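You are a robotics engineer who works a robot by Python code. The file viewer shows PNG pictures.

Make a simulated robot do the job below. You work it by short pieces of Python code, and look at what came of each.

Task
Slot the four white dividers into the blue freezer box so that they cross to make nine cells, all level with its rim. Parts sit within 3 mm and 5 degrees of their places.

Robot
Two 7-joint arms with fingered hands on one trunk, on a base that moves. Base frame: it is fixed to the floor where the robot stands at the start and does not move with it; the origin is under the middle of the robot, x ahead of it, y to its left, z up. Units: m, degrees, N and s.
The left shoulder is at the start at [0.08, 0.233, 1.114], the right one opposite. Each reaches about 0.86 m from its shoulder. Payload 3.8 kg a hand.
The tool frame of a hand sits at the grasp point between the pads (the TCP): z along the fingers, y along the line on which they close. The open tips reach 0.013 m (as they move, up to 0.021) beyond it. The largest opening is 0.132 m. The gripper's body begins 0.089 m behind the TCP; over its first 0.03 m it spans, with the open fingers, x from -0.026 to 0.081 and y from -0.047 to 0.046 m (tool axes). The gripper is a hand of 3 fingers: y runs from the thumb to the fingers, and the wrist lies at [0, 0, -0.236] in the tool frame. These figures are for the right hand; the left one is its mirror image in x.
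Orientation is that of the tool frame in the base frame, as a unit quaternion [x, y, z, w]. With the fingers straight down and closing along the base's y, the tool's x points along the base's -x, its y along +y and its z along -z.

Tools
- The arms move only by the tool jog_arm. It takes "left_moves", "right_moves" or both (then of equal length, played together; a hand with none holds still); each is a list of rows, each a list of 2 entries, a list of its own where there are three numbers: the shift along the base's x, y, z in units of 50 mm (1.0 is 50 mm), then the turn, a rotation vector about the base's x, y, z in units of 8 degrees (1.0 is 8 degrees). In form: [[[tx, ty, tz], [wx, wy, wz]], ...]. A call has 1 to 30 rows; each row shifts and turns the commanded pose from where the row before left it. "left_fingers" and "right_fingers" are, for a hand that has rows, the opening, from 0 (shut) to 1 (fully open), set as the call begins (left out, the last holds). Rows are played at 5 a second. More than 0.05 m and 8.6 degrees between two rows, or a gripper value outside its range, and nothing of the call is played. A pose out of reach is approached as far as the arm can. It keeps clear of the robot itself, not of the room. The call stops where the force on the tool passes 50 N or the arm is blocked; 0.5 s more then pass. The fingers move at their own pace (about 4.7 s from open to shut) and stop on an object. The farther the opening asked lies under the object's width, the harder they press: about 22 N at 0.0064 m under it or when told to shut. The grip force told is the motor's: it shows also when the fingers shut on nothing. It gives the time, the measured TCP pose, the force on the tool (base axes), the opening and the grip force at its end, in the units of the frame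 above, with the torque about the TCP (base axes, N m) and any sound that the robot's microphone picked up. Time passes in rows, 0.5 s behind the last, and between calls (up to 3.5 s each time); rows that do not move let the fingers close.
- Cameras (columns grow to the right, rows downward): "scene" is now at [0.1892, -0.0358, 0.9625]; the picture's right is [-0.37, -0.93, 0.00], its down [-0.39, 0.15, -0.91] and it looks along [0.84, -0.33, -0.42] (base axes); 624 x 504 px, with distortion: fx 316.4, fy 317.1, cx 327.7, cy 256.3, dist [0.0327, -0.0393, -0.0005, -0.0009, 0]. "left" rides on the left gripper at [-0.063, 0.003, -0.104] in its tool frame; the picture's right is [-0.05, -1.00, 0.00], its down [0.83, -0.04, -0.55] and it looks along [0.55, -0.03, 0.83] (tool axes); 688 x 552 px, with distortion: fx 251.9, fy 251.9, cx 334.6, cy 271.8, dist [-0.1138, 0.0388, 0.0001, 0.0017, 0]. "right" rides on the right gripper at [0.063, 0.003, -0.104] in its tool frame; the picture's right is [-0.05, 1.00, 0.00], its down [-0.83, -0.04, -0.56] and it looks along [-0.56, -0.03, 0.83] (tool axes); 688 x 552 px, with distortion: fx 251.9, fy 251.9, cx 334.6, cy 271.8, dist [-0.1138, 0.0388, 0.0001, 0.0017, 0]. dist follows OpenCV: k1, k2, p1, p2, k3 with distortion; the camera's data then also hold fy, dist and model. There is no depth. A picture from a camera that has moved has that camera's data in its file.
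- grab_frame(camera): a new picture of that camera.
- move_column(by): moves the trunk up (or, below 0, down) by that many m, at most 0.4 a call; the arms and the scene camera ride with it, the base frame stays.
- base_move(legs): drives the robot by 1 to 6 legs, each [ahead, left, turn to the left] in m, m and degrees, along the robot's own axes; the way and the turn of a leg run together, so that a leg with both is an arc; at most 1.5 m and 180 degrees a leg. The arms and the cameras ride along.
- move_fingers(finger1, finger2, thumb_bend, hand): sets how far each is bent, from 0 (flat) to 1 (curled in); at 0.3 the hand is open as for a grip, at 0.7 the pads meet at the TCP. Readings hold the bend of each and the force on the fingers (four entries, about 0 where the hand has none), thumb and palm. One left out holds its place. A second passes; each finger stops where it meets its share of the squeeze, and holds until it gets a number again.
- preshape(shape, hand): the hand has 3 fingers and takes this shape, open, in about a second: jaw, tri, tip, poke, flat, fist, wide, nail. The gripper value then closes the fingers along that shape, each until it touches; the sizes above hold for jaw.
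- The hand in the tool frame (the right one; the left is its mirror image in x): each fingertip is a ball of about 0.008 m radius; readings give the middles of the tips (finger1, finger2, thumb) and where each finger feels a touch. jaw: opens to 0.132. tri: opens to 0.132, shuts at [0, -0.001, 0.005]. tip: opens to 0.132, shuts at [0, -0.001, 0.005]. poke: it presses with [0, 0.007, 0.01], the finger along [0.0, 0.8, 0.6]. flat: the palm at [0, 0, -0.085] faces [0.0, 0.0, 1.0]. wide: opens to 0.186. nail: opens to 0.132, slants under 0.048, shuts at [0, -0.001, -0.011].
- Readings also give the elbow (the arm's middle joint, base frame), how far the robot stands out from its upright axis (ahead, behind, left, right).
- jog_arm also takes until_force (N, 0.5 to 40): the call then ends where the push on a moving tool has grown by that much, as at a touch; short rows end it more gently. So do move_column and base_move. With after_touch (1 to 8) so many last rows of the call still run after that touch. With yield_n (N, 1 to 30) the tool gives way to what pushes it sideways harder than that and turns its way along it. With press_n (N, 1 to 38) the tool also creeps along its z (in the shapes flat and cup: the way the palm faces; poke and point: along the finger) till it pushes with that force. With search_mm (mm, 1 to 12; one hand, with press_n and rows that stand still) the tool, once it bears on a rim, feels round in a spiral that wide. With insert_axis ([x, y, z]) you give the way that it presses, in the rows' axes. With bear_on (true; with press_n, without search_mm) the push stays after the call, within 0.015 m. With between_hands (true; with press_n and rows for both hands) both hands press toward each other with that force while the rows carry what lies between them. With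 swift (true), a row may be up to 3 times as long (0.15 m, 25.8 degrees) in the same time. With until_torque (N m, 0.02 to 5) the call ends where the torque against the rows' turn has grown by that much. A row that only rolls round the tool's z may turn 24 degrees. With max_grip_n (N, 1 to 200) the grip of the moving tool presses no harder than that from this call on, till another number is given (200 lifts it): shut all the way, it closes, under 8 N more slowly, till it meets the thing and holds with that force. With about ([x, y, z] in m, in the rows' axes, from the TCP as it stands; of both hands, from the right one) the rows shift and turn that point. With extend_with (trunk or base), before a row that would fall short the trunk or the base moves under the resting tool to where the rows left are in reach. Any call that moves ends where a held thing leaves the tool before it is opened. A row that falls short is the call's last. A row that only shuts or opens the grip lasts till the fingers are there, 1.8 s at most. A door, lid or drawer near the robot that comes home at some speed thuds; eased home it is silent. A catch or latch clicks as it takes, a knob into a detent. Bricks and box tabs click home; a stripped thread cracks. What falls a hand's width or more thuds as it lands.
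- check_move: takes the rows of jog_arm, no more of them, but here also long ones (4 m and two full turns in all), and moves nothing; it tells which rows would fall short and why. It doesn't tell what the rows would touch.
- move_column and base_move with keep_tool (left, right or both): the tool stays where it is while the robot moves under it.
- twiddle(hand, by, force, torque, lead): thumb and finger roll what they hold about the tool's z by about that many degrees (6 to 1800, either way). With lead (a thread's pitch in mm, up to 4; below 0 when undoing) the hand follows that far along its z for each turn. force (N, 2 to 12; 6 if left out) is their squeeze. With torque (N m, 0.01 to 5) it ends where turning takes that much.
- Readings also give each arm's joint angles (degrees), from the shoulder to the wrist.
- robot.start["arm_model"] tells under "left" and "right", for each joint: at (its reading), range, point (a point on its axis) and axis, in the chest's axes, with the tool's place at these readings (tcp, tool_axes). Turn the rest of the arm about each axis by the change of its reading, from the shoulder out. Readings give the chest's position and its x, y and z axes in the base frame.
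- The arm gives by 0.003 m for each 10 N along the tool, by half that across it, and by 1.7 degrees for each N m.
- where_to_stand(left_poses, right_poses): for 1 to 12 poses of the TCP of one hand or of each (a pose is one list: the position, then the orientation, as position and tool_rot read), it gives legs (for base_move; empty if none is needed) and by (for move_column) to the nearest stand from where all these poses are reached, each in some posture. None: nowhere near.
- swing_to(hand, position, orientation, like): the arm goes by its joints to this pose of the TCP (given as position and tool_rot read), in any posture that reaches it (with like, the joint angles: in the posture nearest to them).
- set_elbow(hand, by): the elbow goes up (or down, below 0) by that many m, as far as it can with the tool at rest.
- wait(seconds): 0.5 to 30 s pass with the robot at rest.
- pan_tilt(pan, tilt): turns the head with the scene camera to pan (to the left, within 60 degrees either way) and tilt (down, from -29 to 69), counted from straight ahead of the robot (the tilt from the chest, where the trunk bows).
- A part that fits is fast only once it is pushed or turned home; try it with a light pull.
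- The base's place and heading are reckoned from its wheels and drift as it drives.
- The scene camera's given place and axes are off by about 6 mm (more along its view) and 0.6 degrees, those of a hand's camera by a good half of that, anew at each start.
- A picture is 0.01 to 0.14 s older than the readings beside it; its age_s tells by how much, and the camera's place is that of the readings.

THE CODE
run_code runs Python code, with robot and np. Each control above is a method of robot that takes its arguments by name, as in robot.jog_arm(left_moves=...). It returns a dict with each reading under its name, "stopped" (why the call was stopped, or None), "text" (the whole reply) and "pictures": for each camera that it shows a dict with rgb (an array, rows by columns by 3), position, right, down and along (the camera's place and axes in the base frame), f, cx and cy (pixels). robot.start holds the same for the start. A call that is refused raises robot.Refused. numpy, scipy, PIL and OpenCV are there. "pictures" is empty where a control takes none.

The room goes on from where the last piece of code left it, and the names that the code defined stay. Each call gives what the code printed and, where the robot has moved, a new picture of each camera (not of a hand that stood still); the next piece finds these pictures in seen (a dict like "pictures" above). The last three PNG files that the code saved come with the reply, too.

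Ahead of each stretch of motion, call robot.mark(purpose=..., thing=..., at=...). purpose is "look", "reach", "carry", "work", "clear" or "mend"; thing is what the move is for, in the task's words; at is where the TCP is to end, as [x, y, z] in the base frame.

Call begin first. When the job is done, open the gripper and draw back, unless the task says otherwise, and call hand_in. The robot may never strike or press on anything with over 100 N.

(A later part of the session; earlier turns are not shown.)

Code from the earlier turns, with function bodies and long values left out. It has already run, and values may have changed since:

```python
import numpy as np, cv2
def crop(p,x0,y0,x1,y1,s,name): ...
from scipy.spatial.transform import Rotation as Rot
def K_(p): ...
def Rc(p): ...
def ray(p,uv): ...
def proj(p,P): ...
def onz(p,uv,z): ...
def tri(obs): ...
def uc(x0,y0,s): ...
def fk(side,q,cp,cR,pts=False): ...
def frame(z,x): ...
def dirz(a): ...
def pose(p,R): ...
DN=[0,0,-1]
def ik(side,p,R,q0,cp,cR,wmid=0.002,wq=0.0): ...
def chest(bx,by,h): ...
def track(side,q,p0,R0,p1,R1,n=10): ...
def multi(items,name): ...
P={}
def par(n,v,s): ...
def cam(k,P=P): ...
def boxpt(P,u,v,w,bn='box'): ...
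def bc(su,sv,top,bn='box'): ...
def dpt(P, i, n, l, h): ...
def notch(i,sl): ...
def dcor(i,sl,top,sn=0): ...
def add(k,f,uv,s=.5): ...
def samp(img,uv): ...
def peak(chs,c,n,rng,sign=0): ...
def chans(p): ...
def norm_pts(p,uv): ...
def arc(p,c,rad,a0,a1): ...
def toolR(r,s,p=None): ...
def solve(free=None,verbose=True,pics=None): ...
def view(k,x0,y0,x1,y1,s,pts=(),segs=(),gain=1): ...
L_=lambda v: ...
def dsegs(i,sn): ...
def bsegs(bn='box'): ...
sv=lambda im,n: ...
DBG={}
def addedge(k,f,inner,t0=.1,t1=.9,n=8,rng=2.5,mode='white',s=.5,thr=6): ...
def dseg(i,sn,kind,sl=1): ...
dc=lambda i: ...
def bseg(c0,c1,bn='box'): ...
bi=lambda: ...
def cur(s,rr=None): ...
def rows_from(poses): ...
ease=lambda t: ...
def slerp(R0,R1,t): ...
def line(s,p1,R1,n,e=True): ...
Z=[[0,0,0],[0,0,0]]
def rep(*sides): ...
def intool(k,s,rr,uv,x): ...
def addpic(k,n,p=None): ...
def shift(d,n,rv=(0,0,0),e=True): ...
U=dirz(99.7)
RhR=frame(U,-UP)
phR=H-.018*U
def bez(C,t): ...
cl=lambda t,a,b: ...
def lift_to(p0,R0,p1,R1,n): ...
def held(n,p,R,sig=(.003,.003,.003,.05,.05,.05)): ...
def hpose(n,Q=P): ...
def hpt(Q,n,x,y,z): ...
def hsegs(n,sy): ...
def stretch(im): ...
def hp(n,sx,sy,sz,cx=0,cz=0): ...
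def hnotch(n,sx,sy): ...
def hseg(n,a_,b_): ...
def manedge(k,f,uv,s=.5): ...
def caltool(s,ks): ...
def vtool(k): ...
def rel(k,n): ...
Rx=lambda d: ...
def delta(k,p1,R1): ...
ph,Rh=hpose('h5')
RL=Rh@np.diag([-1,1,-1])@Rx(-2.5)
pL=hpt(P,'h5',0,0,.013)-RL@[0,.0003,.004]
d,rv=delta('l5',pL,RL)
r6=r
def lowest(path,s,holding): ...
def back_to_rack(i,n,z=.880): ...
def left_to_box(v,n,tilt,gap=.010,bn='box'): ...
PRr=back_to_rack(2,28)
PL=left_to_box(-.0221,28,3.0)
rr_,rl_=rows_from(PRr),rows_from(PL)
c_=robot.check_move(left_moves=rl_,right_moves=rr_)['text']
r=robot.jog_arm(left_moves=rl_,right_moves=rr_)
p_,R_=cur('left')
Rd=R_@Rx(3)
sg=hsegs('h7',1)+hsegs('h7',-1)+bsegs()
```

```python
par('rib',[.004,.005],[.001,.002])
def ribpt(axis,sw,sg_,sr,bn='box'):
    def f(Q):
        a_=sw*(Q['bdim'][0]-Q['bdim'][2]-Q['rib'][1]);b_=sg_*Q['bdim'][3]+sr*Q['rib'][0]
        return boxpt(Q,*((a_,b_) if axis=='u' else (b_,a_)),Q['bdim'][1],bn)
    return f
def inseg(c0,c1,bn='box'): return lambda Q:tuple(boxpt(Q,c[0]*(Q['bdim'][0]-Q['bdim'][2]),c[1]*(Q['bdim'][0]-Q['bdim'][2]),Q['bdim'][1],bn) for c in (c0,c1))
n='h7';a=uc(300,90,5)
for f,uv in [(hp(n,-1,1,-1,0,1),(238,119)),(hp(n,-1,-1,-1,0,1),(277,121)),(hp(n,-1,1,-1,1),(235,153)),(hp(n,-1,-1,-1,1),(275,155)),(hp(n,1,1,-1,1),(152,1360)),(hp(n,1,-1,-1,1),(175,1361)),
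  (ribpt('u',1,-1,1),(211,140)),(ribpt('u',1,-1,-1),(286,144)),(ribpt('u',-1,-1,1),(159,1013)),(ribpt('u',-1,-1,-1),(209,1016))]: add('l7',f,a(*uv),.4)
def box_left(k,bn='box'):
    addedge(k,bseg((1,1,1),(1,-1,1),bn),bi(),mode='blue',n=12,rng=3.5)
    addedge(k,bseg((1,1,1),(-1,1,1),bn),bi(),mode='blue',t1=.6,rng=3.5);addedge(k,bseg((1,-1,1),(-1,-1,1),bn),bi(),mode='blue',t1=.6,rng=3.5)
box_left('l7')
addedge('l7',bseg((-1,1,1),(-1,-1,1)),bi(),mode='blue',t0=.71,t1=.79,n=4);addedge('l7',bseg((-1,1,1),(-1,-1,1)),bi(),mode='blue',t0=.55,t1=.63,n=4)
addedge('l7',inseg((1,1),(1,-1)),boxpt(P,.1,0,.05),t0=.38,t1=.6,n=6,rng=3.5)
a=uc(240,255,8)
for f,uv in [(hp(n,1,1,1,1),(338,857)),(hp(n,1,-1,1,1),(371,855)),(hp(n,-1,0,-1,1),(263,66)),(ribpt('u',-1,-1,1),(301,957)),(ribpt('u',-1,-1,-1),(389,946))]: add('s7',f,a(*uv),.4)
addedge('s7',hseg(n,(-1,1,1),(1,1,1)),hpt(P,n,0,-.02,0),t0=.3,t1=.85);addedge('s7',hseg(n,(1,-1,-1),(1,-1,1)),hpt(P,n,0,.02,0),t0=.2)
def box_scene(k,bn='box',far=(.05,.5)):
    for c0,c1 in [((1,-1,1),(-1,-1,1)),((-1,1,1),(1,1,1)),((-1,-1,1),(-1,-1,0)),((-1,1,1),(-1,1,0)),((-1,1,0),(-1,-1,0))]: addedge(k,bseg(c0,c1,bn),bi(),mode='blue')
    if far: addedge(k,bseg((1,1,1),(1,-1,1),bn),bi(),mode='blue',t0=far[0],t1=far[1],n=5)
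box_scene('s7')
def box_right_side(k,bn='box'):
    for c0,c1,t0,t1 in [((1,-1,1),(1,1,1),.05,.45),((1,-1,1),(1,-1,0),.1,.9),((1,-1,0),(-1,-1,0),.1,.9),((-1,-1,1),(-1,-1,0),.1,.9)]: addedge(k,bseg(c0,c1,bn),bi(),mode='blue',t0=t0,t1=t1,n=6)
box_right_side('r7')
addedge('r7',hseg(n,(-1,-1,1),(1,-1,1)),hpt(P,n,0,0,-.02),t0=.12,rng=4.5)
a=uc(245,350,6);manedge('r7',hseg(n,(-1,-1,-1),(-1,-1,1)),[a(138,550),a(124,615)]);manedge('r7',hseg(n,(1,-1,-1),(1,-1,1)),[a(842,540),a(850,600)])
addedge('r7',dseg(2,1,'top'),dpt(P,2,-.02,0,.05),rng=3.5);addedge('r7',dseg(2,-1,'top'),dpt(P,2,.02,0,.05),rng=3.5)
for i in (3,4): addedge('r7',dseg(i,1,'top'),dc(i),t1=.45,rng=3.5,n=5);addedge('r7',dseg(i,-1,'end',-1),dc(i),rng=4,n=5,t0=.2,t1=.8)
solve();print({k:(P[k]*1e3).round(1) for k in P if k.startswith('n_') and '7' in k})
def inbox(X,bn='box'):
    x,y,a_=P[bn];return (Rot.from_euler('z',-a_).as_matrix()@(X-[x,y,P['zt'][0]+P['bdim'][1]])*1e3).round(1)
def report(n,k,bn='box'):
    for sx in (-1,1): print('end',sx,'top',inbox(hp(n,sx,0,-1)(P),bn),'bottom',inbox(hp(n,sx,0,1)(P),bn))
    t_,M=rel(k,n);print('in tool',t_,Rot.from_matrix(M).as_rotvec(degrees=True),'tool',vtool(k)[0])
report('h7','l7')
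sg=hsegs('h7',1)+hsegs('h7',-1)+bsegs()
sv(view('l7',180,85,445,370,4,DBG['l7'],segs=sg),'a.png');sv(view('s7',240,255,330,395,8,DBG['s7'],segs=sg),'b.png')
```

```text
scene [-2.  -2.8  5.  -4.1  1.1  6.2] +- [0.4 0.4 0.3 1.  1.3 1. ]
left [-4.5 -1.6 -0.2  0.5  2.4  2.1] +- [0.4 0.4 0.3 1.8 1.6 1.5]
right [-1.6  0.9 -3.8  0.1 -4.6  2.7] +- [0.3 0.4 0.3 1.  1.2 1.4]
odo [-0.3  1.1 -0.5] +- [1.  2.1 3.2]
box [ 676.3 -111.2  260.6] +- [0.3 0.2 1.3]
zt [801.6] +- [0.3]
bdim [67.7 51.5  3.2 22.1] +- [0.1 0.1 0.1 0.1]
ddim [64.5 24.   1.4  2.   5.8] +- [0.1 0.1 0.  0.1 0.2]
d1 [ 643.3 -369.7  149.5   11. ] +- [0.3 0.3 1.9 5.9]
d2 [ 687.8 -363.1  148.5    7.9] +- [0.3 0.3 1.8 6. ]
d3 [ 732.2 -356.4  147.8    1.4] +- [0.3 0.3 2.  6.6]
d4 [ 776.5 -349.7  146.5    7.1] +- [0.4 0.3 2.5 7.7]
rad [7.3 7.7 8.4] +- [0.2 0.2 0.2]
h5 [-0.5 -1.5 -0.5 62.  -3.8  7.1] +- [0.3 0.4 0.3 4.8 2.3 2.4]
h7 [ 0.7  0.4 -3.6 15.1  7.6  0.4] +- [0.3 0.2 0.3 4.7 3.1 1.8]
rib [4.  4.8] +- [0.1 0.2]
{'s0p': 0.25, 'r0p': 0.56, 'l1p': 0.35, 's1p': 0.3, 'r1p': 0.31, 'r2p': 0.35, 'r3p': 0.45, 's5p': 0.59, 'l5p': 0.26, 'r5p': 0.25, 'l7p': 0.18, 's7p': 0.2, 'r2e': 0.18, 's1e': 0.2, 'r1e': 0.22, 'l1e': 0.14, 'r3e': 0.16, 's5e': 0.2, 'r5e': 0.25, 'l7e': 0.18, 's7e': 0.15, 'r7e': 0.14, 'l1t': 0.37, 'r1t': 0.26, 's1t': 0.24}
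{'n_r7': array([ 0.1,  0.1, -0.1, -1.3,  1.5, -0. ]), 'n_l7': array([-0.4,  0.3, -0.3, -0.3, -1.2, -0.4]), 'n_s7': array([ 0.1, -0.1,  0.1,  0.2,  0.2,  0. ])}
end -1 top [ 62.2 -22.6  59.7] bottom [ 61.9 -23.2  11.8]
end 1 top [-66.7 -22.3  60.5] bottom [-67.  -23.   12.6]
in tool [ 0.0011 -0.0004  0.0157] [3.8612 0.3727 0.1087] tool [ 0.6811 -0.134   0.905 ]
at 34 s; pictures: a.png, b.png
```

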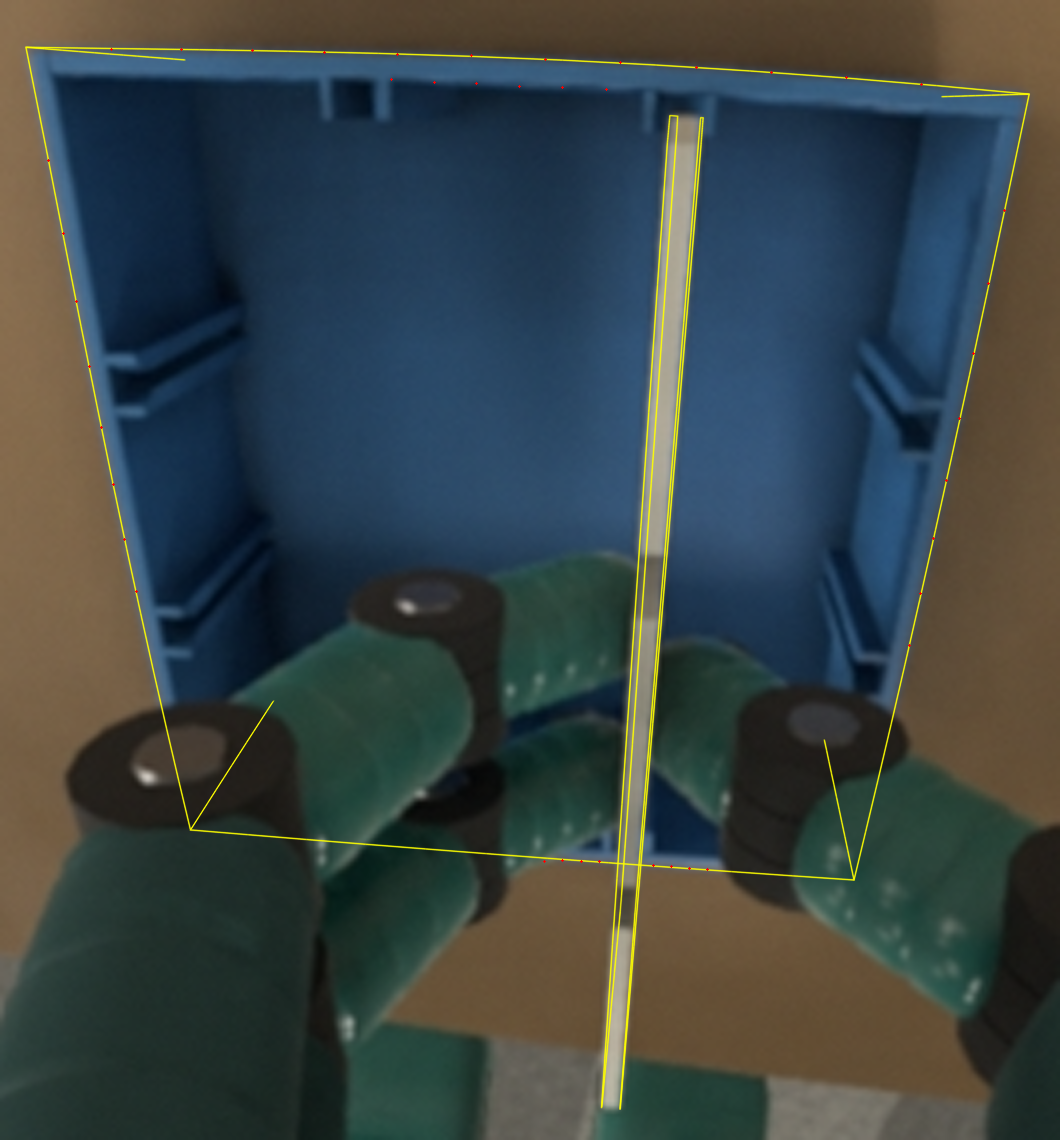

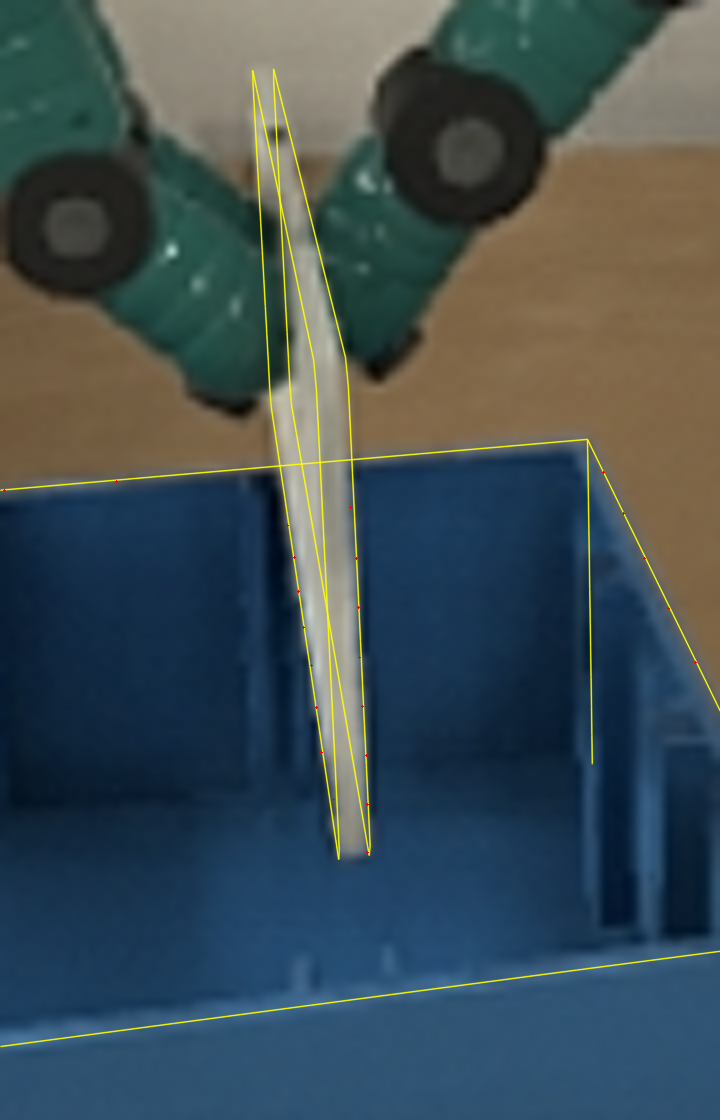

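```python
def correction(n,k,u,v,yaw,gap,bn='box'):
    t_,M=rel(k,n);Rd=frame(DN,dirz(np.degrees(P[bn][2])+yaw));R1=Rd@M.T
    p1=boxpt(P,u,v,P['bdim'][1]+gap+P['ddim'][1],bn)-R1@t_
    return (*delta(k,p1,R1),p1)
d,rv,p1=correction('h7','l7',0,-.0221,180,.005);print(d,rv)
robot.mark(purpose="carry",thing="first white divider, into the grooves of the blue freezer box",at=L_(p1-[0,0,.053]))
r=robot.jog_arm(left_moves=shift(d,3,rv,e=False)+shift([0,0,-.017],7,e=False),until_force=4);rep('left')
```

```text
[ 0.0021  0.001  -0.0072] [ 0.8256 -0.1725  0.1263]
t 36.6 stopped None ["left joints allow a turn about the tool's z of: [160.0, -180.0]"]
left ('position', [0.6828, -0.1351, 0.8788]) ('tool_rot', [-0.13, 0.991, 0.035, -0.002]) ('force', [-0.4, 0.3, -0.3]) ('torque', [0.0, 0.01, 0.0]) ('width', 0.0) ('grip_force', 22.1) ('finger forces', [10.2, 10.0, 0.0, 0.1, 20.2, 0.1]) ('fingertips', [[-0.0121, 0.0074, 0.0049], [0.0119, 0.0069, 0.0044], [0.0001, -0.0059, 0.0051]]) ('joint angles', [119.8, 37.2, -86.3, 91.4, -81.0, 84.3, -6.0])
{'left_touch': [[-0.0119, 0.0016, 0.004], [0.0123, 0.0016, 0.0034], [-0.0003, -0.001, 0.0043]], "left joints allow a turn about the tool's z of": [160.0, -180.0]}
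at 37 s; pictures: scene, left
```

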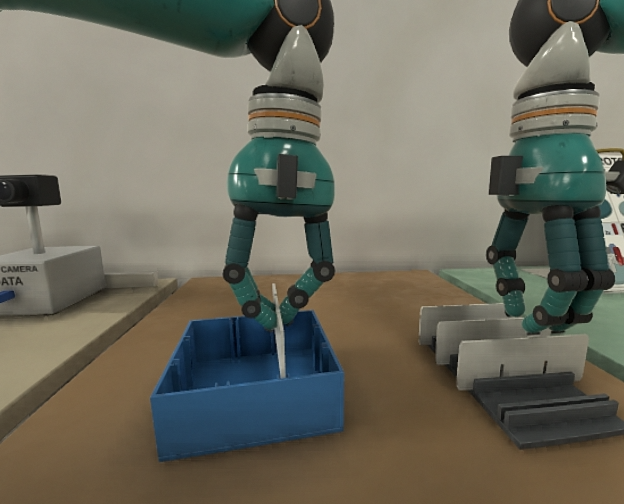

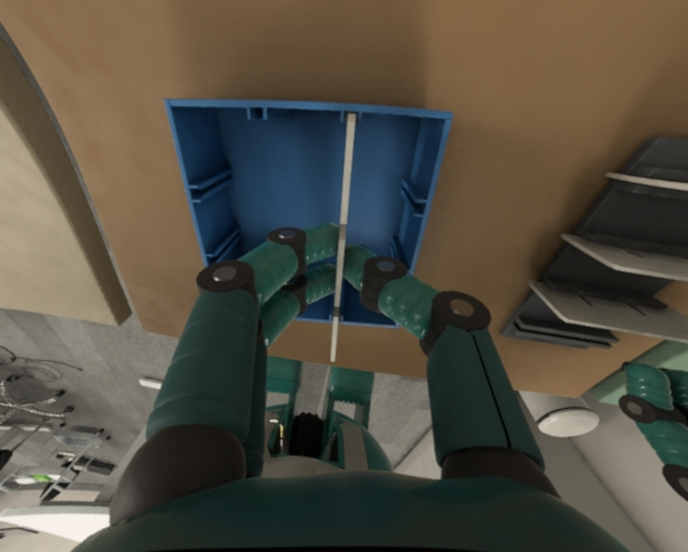

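```python
addpic('l8','left');addpic('s8','scene');r8=r
sv(np.hstack([view('l8',300,90,400,370,4),view('s8',240,265,330,405,8)]),'a.png')
box_left('l8');box_scene('s8',far=(.05,.35))
addedge('l8',bseg((-1,1,1),(-1,-1,1)),bi(),mode='blue',t0=.72,t1=.9,n=4,rng=3.5);addedge('l8',bseg((-1,1,1),(-1,-1,1)),bi(),mode='blue',t0=.5,t1=.62,n=4,rng=3.5)
solve(['n_l8','n_s8'],pics=['l8','s8']);print(vtool('l8')[0],P['n_l8'],P['n_s8'])
t_,M=rel('l7','h7');p_,R_=vtool('l8');held('h8',p_+R_@t_,R_@M);report('h8','l8')
```

```text
{'l8e': 0.14, 's8e': 0.11}
[ 0.6825 -0.1332  0.8814] [ 0.0003  0.0015 -0.0007 -0.0026  0.0001 -0.0004] [ 0.0001 -0.     -0.     -0.      0.0001 -0.0001]
end -1 top [ 63.8 -22.4  36.3] bottom [ 63.6 -22.3 -11.6]
end 1 top [-65.1 -22.1  36.9] bottom [-65.4 -21.9 -11.1]
in tool [ 0.0011 -0.0004  0.0157] [3.8612 0.3727 0.1087] tool [ 0.6825 -0.1332  0.8814]
at 37 s; pictures: a.png
```

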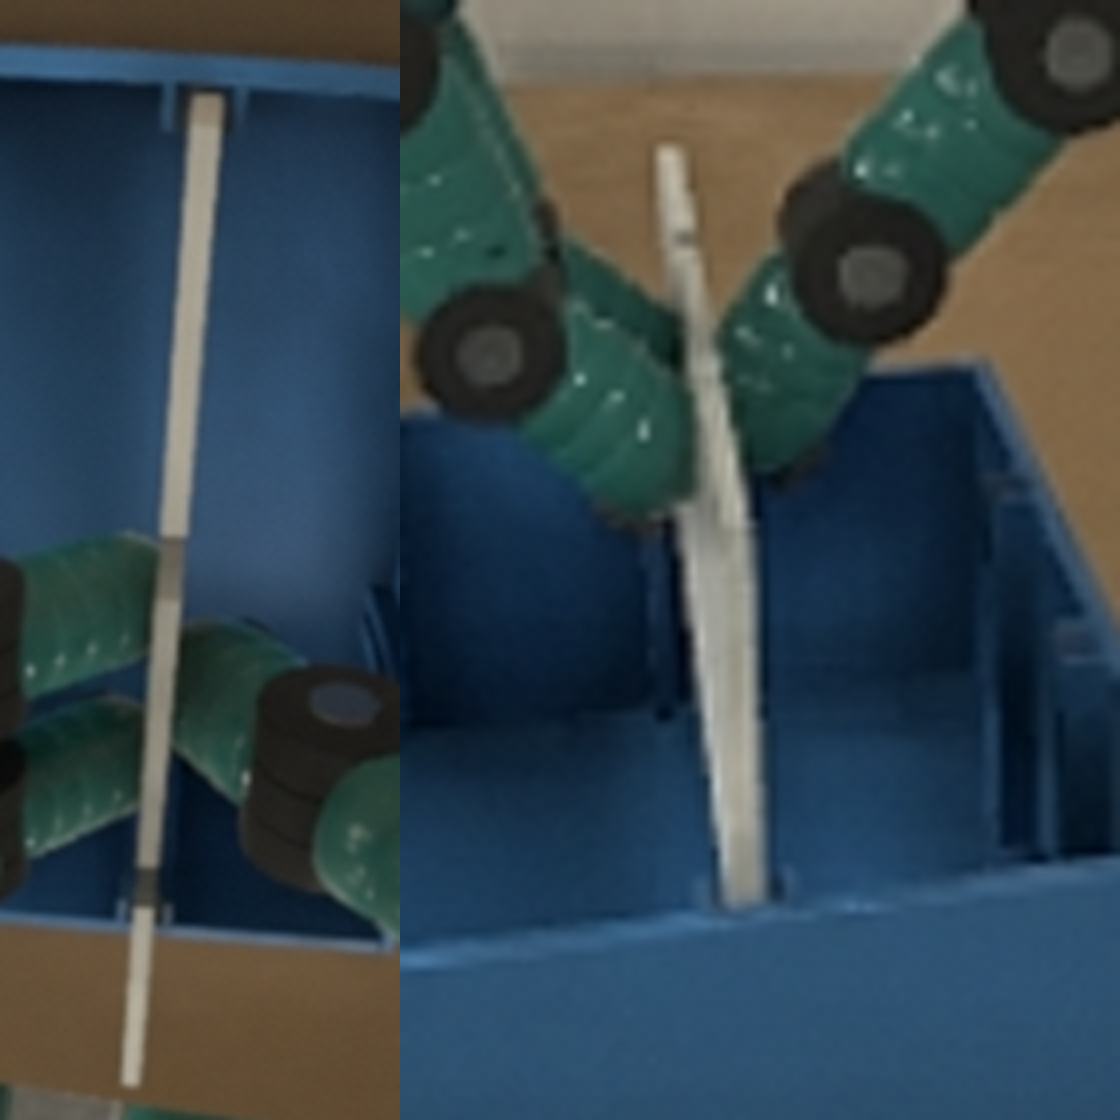

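```python
r=robot.jog_arm(left_moves=shift([.0005,.0001,-.032],8,(0,-.2,0),e=False)+shift([0,0,-.007],5,e=False),until_force=4);rep('left')
```

```text
t 39.4 stopped None ["left joints allow a turn about the tool's z of: [160.0, -180.0]"]
left ('position', [0.6837, -0.1339, 0.8423]) ('tool_rot', [-0.13, 0.991, 0.034, 0.002]) ('force', [-0.3, 0.2, 2.6]) ('torque', [-0.02, 0.01, 0.01]) ('width', 0.0) ('grip_force', 22.5) ('finger forces', [10.3, 10.5, 0.0, 0.0, 20.8, 0.0]) ('fingertips', [[-0.0121, 0.0074, 0.0049], [0.0119, 0.0069, 0.0044], [0.0001, -0.0059, 0.0051]]) ('joint angles', [117.1, 36.0, -89.0, 91.3, -84.1, 80.5, -5.3])
{'left_touch': [[-0.0103, 0.0013, 0.0043], [0.0124, 0.0026, 0.0038], [-0.0002, -0.0008, 0.0042]], "left joints allow a turn about the tool's z of": [160.0, -180.0]}
at 39 s; pictures: scene, left
```

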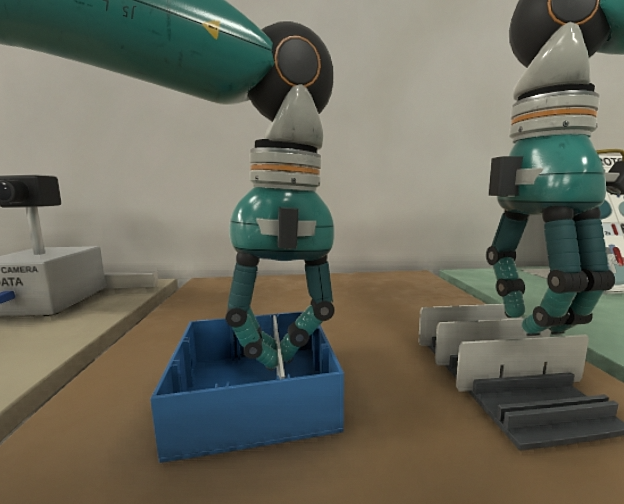

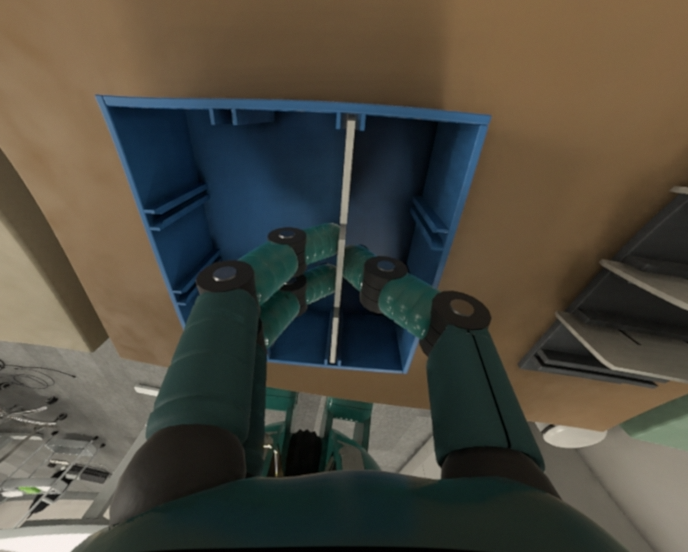

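```python
addpic('l9','left');addpic('s9','scene');r9=r
box_left('l9');box_scene('s9',far=(.05,.25))
addedge('l9',bseg((-1,1,1),(-1,-1,1)),bi(),mode='blue',t0=.4,t1=.95,n=8,rng=3.5)
solve(['n_l9','n_s9'],pics=['l9','s9']);print(vtool('l9')[0],P['n_l9'],P['n_s9'])
held('g1',boxpt(P,0,-.0221,P['bdim'][1]-.024),frame(DN,dirz(np.degrees(P['box'][2])+180)))
sg=[hseg('g1',(-1,s,-1,1),(1,s,-1,1))(P) for s in (1,-1)]+bsegs()
sv(np.hstack([view('l9',300,90,400,380,4),view('l9',300,90,400,380,4,segs=sg)]),'a.png')
sv(np.hstack([view('s9',250,300,310,390,11),view('s9',250,300,310,390,11,segs=sg)]),'b.png')
```

```text
{'l9e': 0.16, 's9e': 0.21}
[ 0.6832 -0.1329  0.8444] [-0.0003  0.001  -0.0006 -0.0025 -0.0017  0.0001] [ 0.     -0.     -0.0001 -0.      0.     -0.    ]
at 39 s; pictures: a.png, b.png
```

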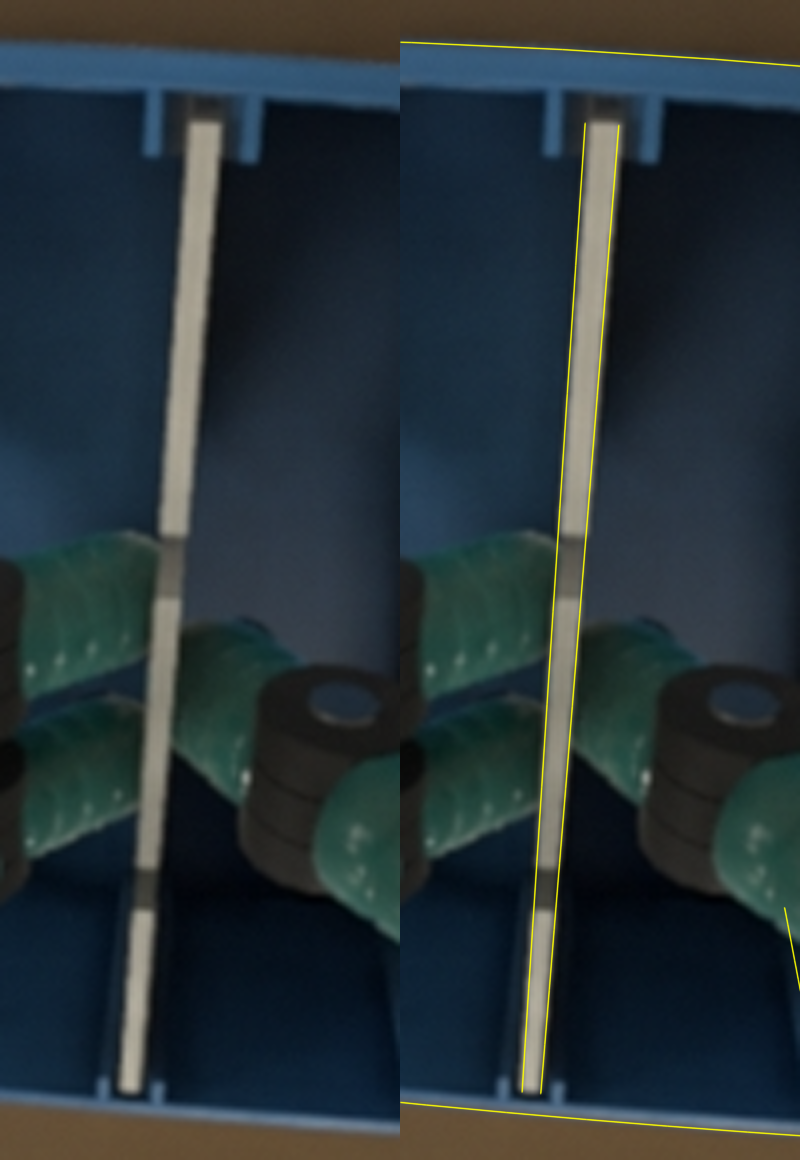

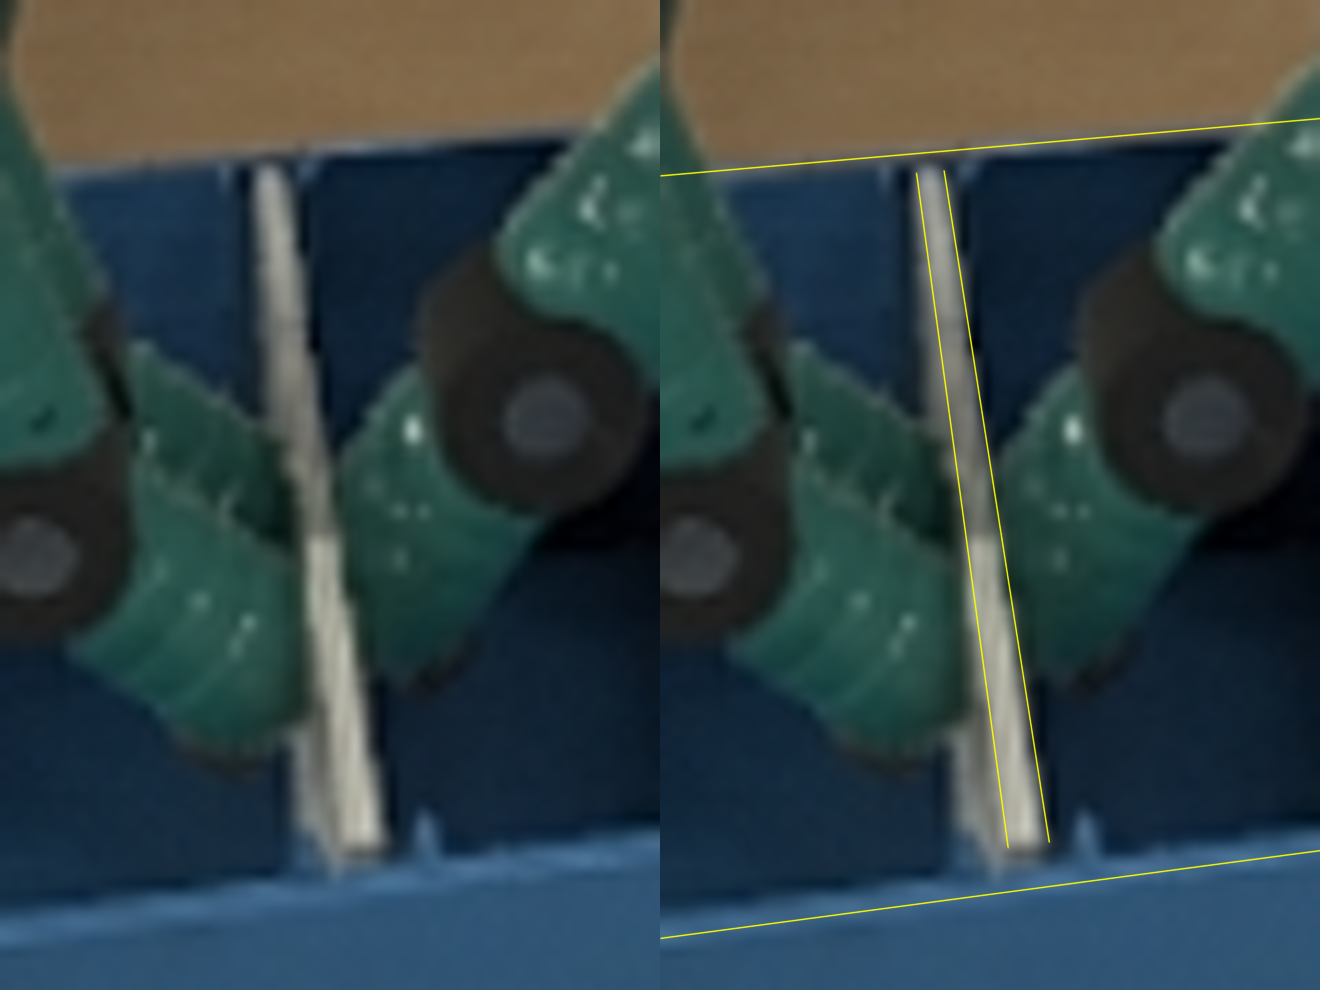

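```python
def grasp_pose(i,depth=.0105):
    R=frame(DN,dirz(np.degrees(P['d%d'%i][2])-90));return dpt(P,i,0,0,.048-depth)-R@[0,.0002,.004],R
pg,Rg=grasp_pose(2);d,rv=delta('r7',pg,Rg);print(pg,d,rv)
robot.mark(purpose="clear",thing="first white divider",at=L_(cur('left')[0]))
r=robot.jog_arm(left_moves=[Z],left_fingers=0.13);rep('left')
robot.mark(purpose="reach",thing="second white divider",at=L_(pg))
r=robot.jog_arm(right_moves=shift(d,6,rv));rep('right')
assert r['stopped'] is None and max(r['right_finger forces'])<1
r=robot.jog_arm(right_moves=[Z,Z],right_fingers=0.0);rep('right','left')
```

```text
[ 0.6879 -0.3631  0.8489] [ 0.0006  0.0004 -0.032 ] [ 0.4377 -0.021   0.0971]
t 40.6 stopped None ["left joints allow a turn about the tool's z of: [160.0, -180.0]"]
left ('position', [0.683, -0.133, 0.842]) ('tool_rot', [-0.13, 0.991, 0.034, 0.001]) ('force', [0.9, -0.2, -0.7]) ('torque', [-0.01, 0.04, 0.01]) ('width', 0.018) ('grip_force', 0.1) ('finger forces', [0.0, 0.1, 0.1, 0.1, 0.0, 0.0]) ('fingertips', [[-0.0116, 0.0155, 0.0055], [0.0115, 0.0162, 0.0046], [0.0001, -0.0175, 0.0047]]) ('joint angles', [117.0, 36.0, -89.1, 91.4, -84.2, 80.4, -5.2])
{'left_mean force': [-0.26, -0.02, 1.33], "left joints allow a turn about the tool's z of": [160.0, -180.0]}
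t 42.1 stopped None ["right joints allow a turn about the tool's z of: [100.0, -230.0]"]
right ('position', [0.6875, -0.3622, 0.8492]) ('tool_rot', [0.757, -0.653, -0.001, -0.001]) ('force', [-0.2, -0.1, -0.1]) ('torque', [-0.02, -0.02, 0.0]) ('width', 0.0209) ('grip_force', 0.0) ('finger forces', [0.0, 0.0, 0.0, 0.0, 0.1, 0.0]) ('fingertips', [[0.0121, 0.0174, 0.0053], [-0.0121, 0.0178, 0.0048], [-0.0002, -0.0196, 0.0034]]) ('joint angles', [107.6, 77.2, -87.2, 117.5, -86.1, 75.3, 64.6])
{"right joints allow a turn about the tool's z of": [100.0, -230.0]}
t 43.9 stopped None ["right joints allow a turn about the tool's z of: [100.0, -230.0]"]
right ('position', [0.6872, -0.3623, 0.8494]) ('tool_rot', [0.757, -0.653, -0.001, -0.001]) ('force', [0.4, 0.3, -0.6]) ('torque', [-0.02, 0.01, -0.01]) ('width', 0.0001) ('grip_force', 21.7) ('finger forces', [10.5, 9.7, 0.1, 0.0, 19.8, 0.0]) ('fingertips', [[0.0121, 0.0079, 0.0058], [-0.0121, 0.008, 0.0037], [-0.0002, -0.0055, 0.0035]]) ('joint angles', [107.6, 77.2, -87.2, 117.6, -86.0, 75.3, 64.6])
{'right_mean force': [0.04, 0.03, -0.01], 'right_touch': [[0.0122, 0.0035, 0.0048], [-0.0115, 0.0032, 0.0036], [-0.0004, -0.0007, 0.0039]], "right joints allow a turn about the tool's z of": [100.0, -230.0]}
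left ('position', [0.6831, -0.1331, 0.8422]) ('tool_rot', [-0.13, 0.991, 0.034, 0.002]) ('force', [-0.3, 0.6, 0.0]) ('torque', [0.02, 0.01, 0.01]) ('width', 0.0181) ('grip_force', 0.0) ('finger forces', [0.1, 0.1, 0.0, 0.0, 0.0, 0.0]) ('fingertips', [[-0.0116, 0.0155, 0.0055], [0.0122, 0.0171, 0.0046], [0.0001, -0.0175, 0.0047]]) ('joint angles', [117.0, 36.0, -89.1, 91.4, -84.2, 80.4, -5.2])
{'left_mean force': [-0.12, 0.01, 0.13]}
at 44 s; pictures: scene, right, left
```

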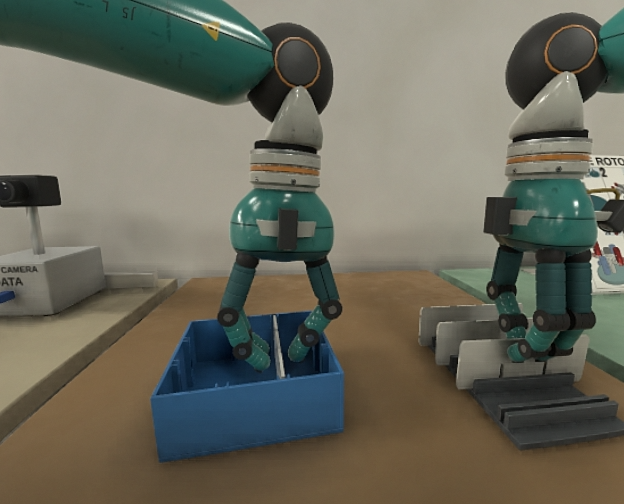

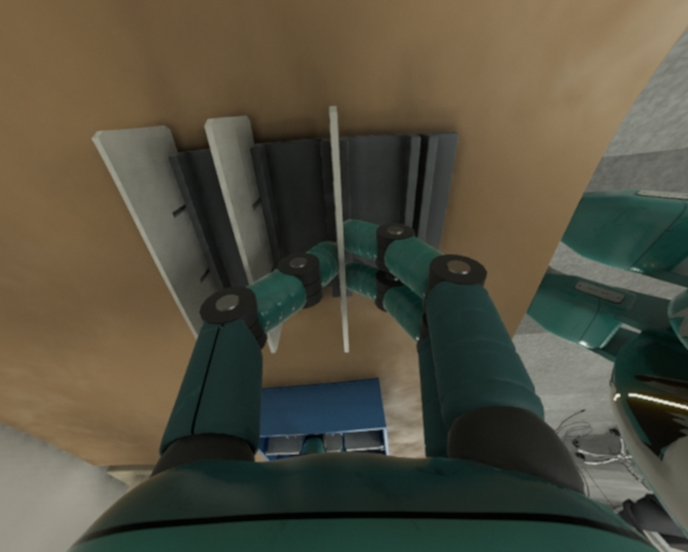

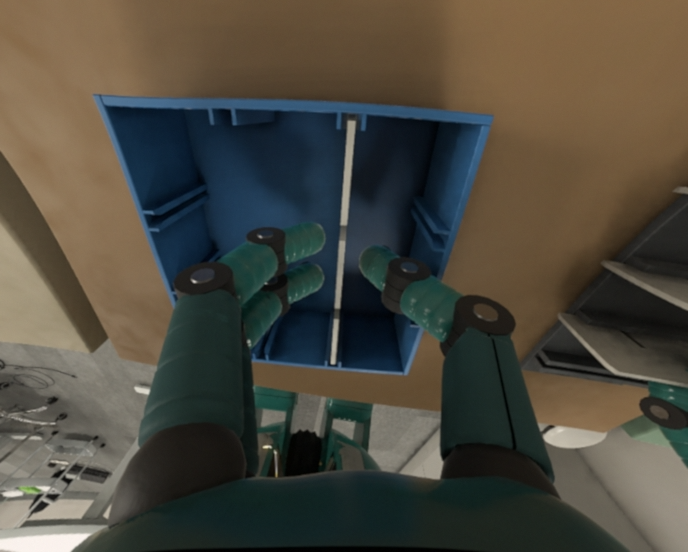

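```python
pL6,RL6=cur('left',r6);pLpre=pL6+[0,0,.002]-RL6[:,2]*.035
N=28
PRr=lift_to(*cur('right'),phR,RhR,N)
p0,R0=cur('left');PL=[]
for t in np.linspace(0,1,N+1):
    w=cl(t,.2,.95);PL.append((bez([p0,p0+[0,0,.11],[p0[0],p0[1],pLpre[2]],pLpre],ease(cl(t,0,.85))),slerp(R0,RL6,.5*w+.5*ease(w))))
rr_,rl_=rows_from(PRr),rows_from(PL)
print(max(np.linalg.norm(x[1]) for x in rr_+rl_),lowest(PRr,'right',1),lowest(PL,'left',0))
def hand_pts(p,R,s,holding):
    sg=1 if s=='right' else -1
    o=[(x,y,z) for x in(-.022,.022) for y,z in [(.025,.013),(-.025,.013),(.058,-.045),(-.058,-.045),(.047,-.12),(-.047,-.12)]]+[(sg*.088,0,-.1),(-sg*.06,0,-.12)]
    if holding:o+=[(x,0,z) for x in np.linspace(-.065,.065,7) for z in(-.008,.043)]
    return p+np.array(o)@R.T
from scipy.spatial.distance import cdist
gap=[cdist(hand_pts(*a_,'right',1),hand_pts(*b_,'left',0)).min() for a_,b_ in zip(PRr,PL)];print(np.round(gap,3))
c_=robot.check_move(left_moves=rl_,right_moves=rr_)['text'];print(c_)
assert c_.startswith('every') and min(gap)>.02
robot.mark(purpose="carry",thing="second white divider, to the left hand to turn it notches up",at=L_(phR))
r=robot.jog_arm(left_moves=rl_,right_moves=rr_);rep('left','right')
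```

```text
0.8642895793719026 [0.806 0.807 0.811 0.817 0.824 0.833 0.842 0.852 0.862 0.87  0.877 0.884 0.89  0.894 0.898 0.902 0.905 0.908 0.911 0.914 0.918 0.921 0.924 0.927 0.925 0.919
 0.915 0.913 0.912] [0.829 0.831 0.835 0.843 0.853 0.864 0.877 0.889 0.902 0.914 0.925 0.935 0.944 0.952 0.959 0.964 0.968 0.971 0.974 0.966 0.956 0.946 0.938 0.93  0.923 0.918
 0.914 0.912 0.912]
[0.103 0.104 0.104 0.104 0.105 0.106 0.108 0.111 0.115 0.118 0.122 0.126 0.12  0.114 0.107 0.1   0.093 0.086 0.079 0.073 0.067 0.062 0.057 0.049 0.043 0.037
 0.032 0.026 0.025]
every row is in reach
left fingertips at the last pose, as now bent (base frame): [[0.604, -0.098, 0.987], [0.603, -0.098, 1.011], [0.637, -0.095, 0.998]]
right fingertips at the last pose, as now bent (base frame): [[0.615, -0.159, 0.987], [0.615, -0.16, 1.011], [0.628, -0.159, 0.999]]
t 50.0 stopped None ["left joints allow a turn about the tool's z of: [210.0, -230.0]", "right joints allow a turn about the tool's z of: [240.0, -210.0]"]
left ('position', [0.6195, -0.0934, 0.9981]) ('tool_rot', [0.516, -0.482, 0.516, 0.486]) ('force', [-0.6, -0.2, -0.7]) ('torque', [0.02, 0.02, -0.02]) ('width', 0.0182) ('grip_force', 0.1) ('finger forces', [0.1, 0.1, 0.0, 0.1, 0.0, 0.0]) ('fingertips', [[-0.0116, 0.0155, 0.0055], [0.0122, 0.0171, 0.0046], [0.0001, -0.0175, 0.0047]]) ('joint angles', [65.7, 73.9, -50.0, 112.3, -7.2, 43.9, -8.1])
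{"left joints allow a turn about the tool's z of": [210.0, -230.0]}
right ('position', [0.6247, -0.1631, 0.9983]) ('tool_rot', [-0.539, 0.455, 0.542, 0.457]) ('force', [0.3, -0.1, -0.6]) ('torque', [0.01, 0.01, 0.03]) ('width', 0.0001) ('grip_force', 22.6) ('finger forces', [10.6, 9.6, 0.1, 0.1, 20.3, 0.0]) ('fingertips', [[0.0121, 0.0079, 0.0058], [-0.0121, 0.008, 0.0037], [-0.0002, -0.0057, 0.0043]]) ('joint angles', [70.6, 74.7, -57.8, 120.1, 1.3, 29.3, -16.8])
{'right_touch': [[0.011, 0.0035, 0.0044], [-0.0123, 0.0039, 0.0044], [-0.0001, -0.0002, 0.0045]], "right joints allow a turn about the tool's z of": [240.0, -210.0]}
at 50 s; pictures: scene, right, left
```

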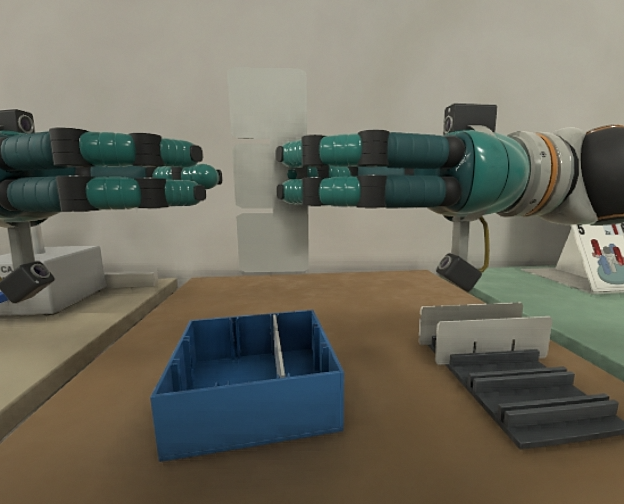

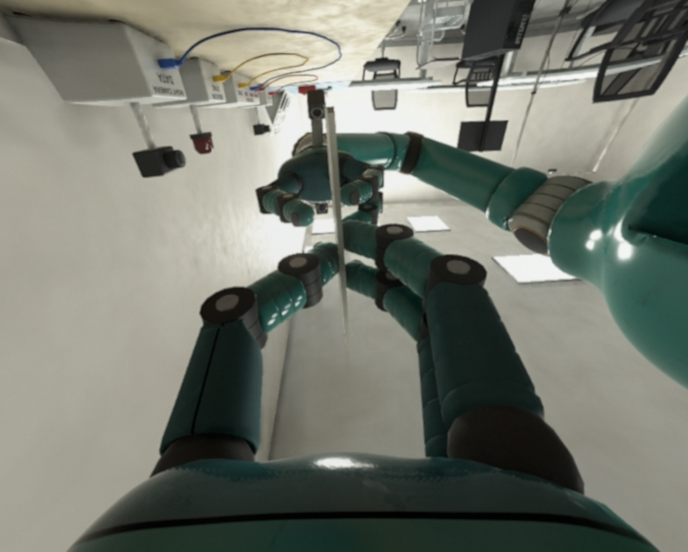

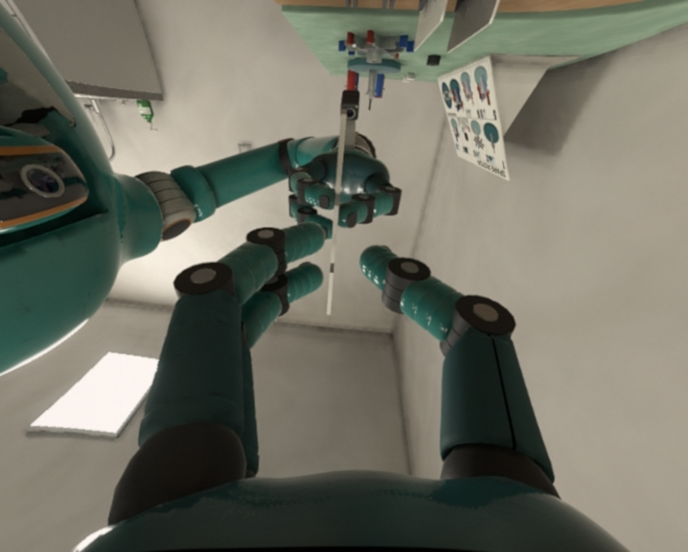

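```python
addpic('r10','right');addpic('l10','left');addpic('s10','scene');r10=r
t_,M=rel('r5','h5');p_,R_=vtool('r10');held('h10',p_+R_@(t_+[0,.0013,0]),R_@M)
im=view('s10',170,55,330,285,5);im=np.clip((im.astype(float)-100)*3,0,255).astype(np.uint8)
sv(im,'a.png')
sv(np.hstack([view('l10',300,95,390,325,5),view('r10',295,100,385,330,5)]),'b.png')
```

```text
at 50 s; pictures: a.png, b.png
```

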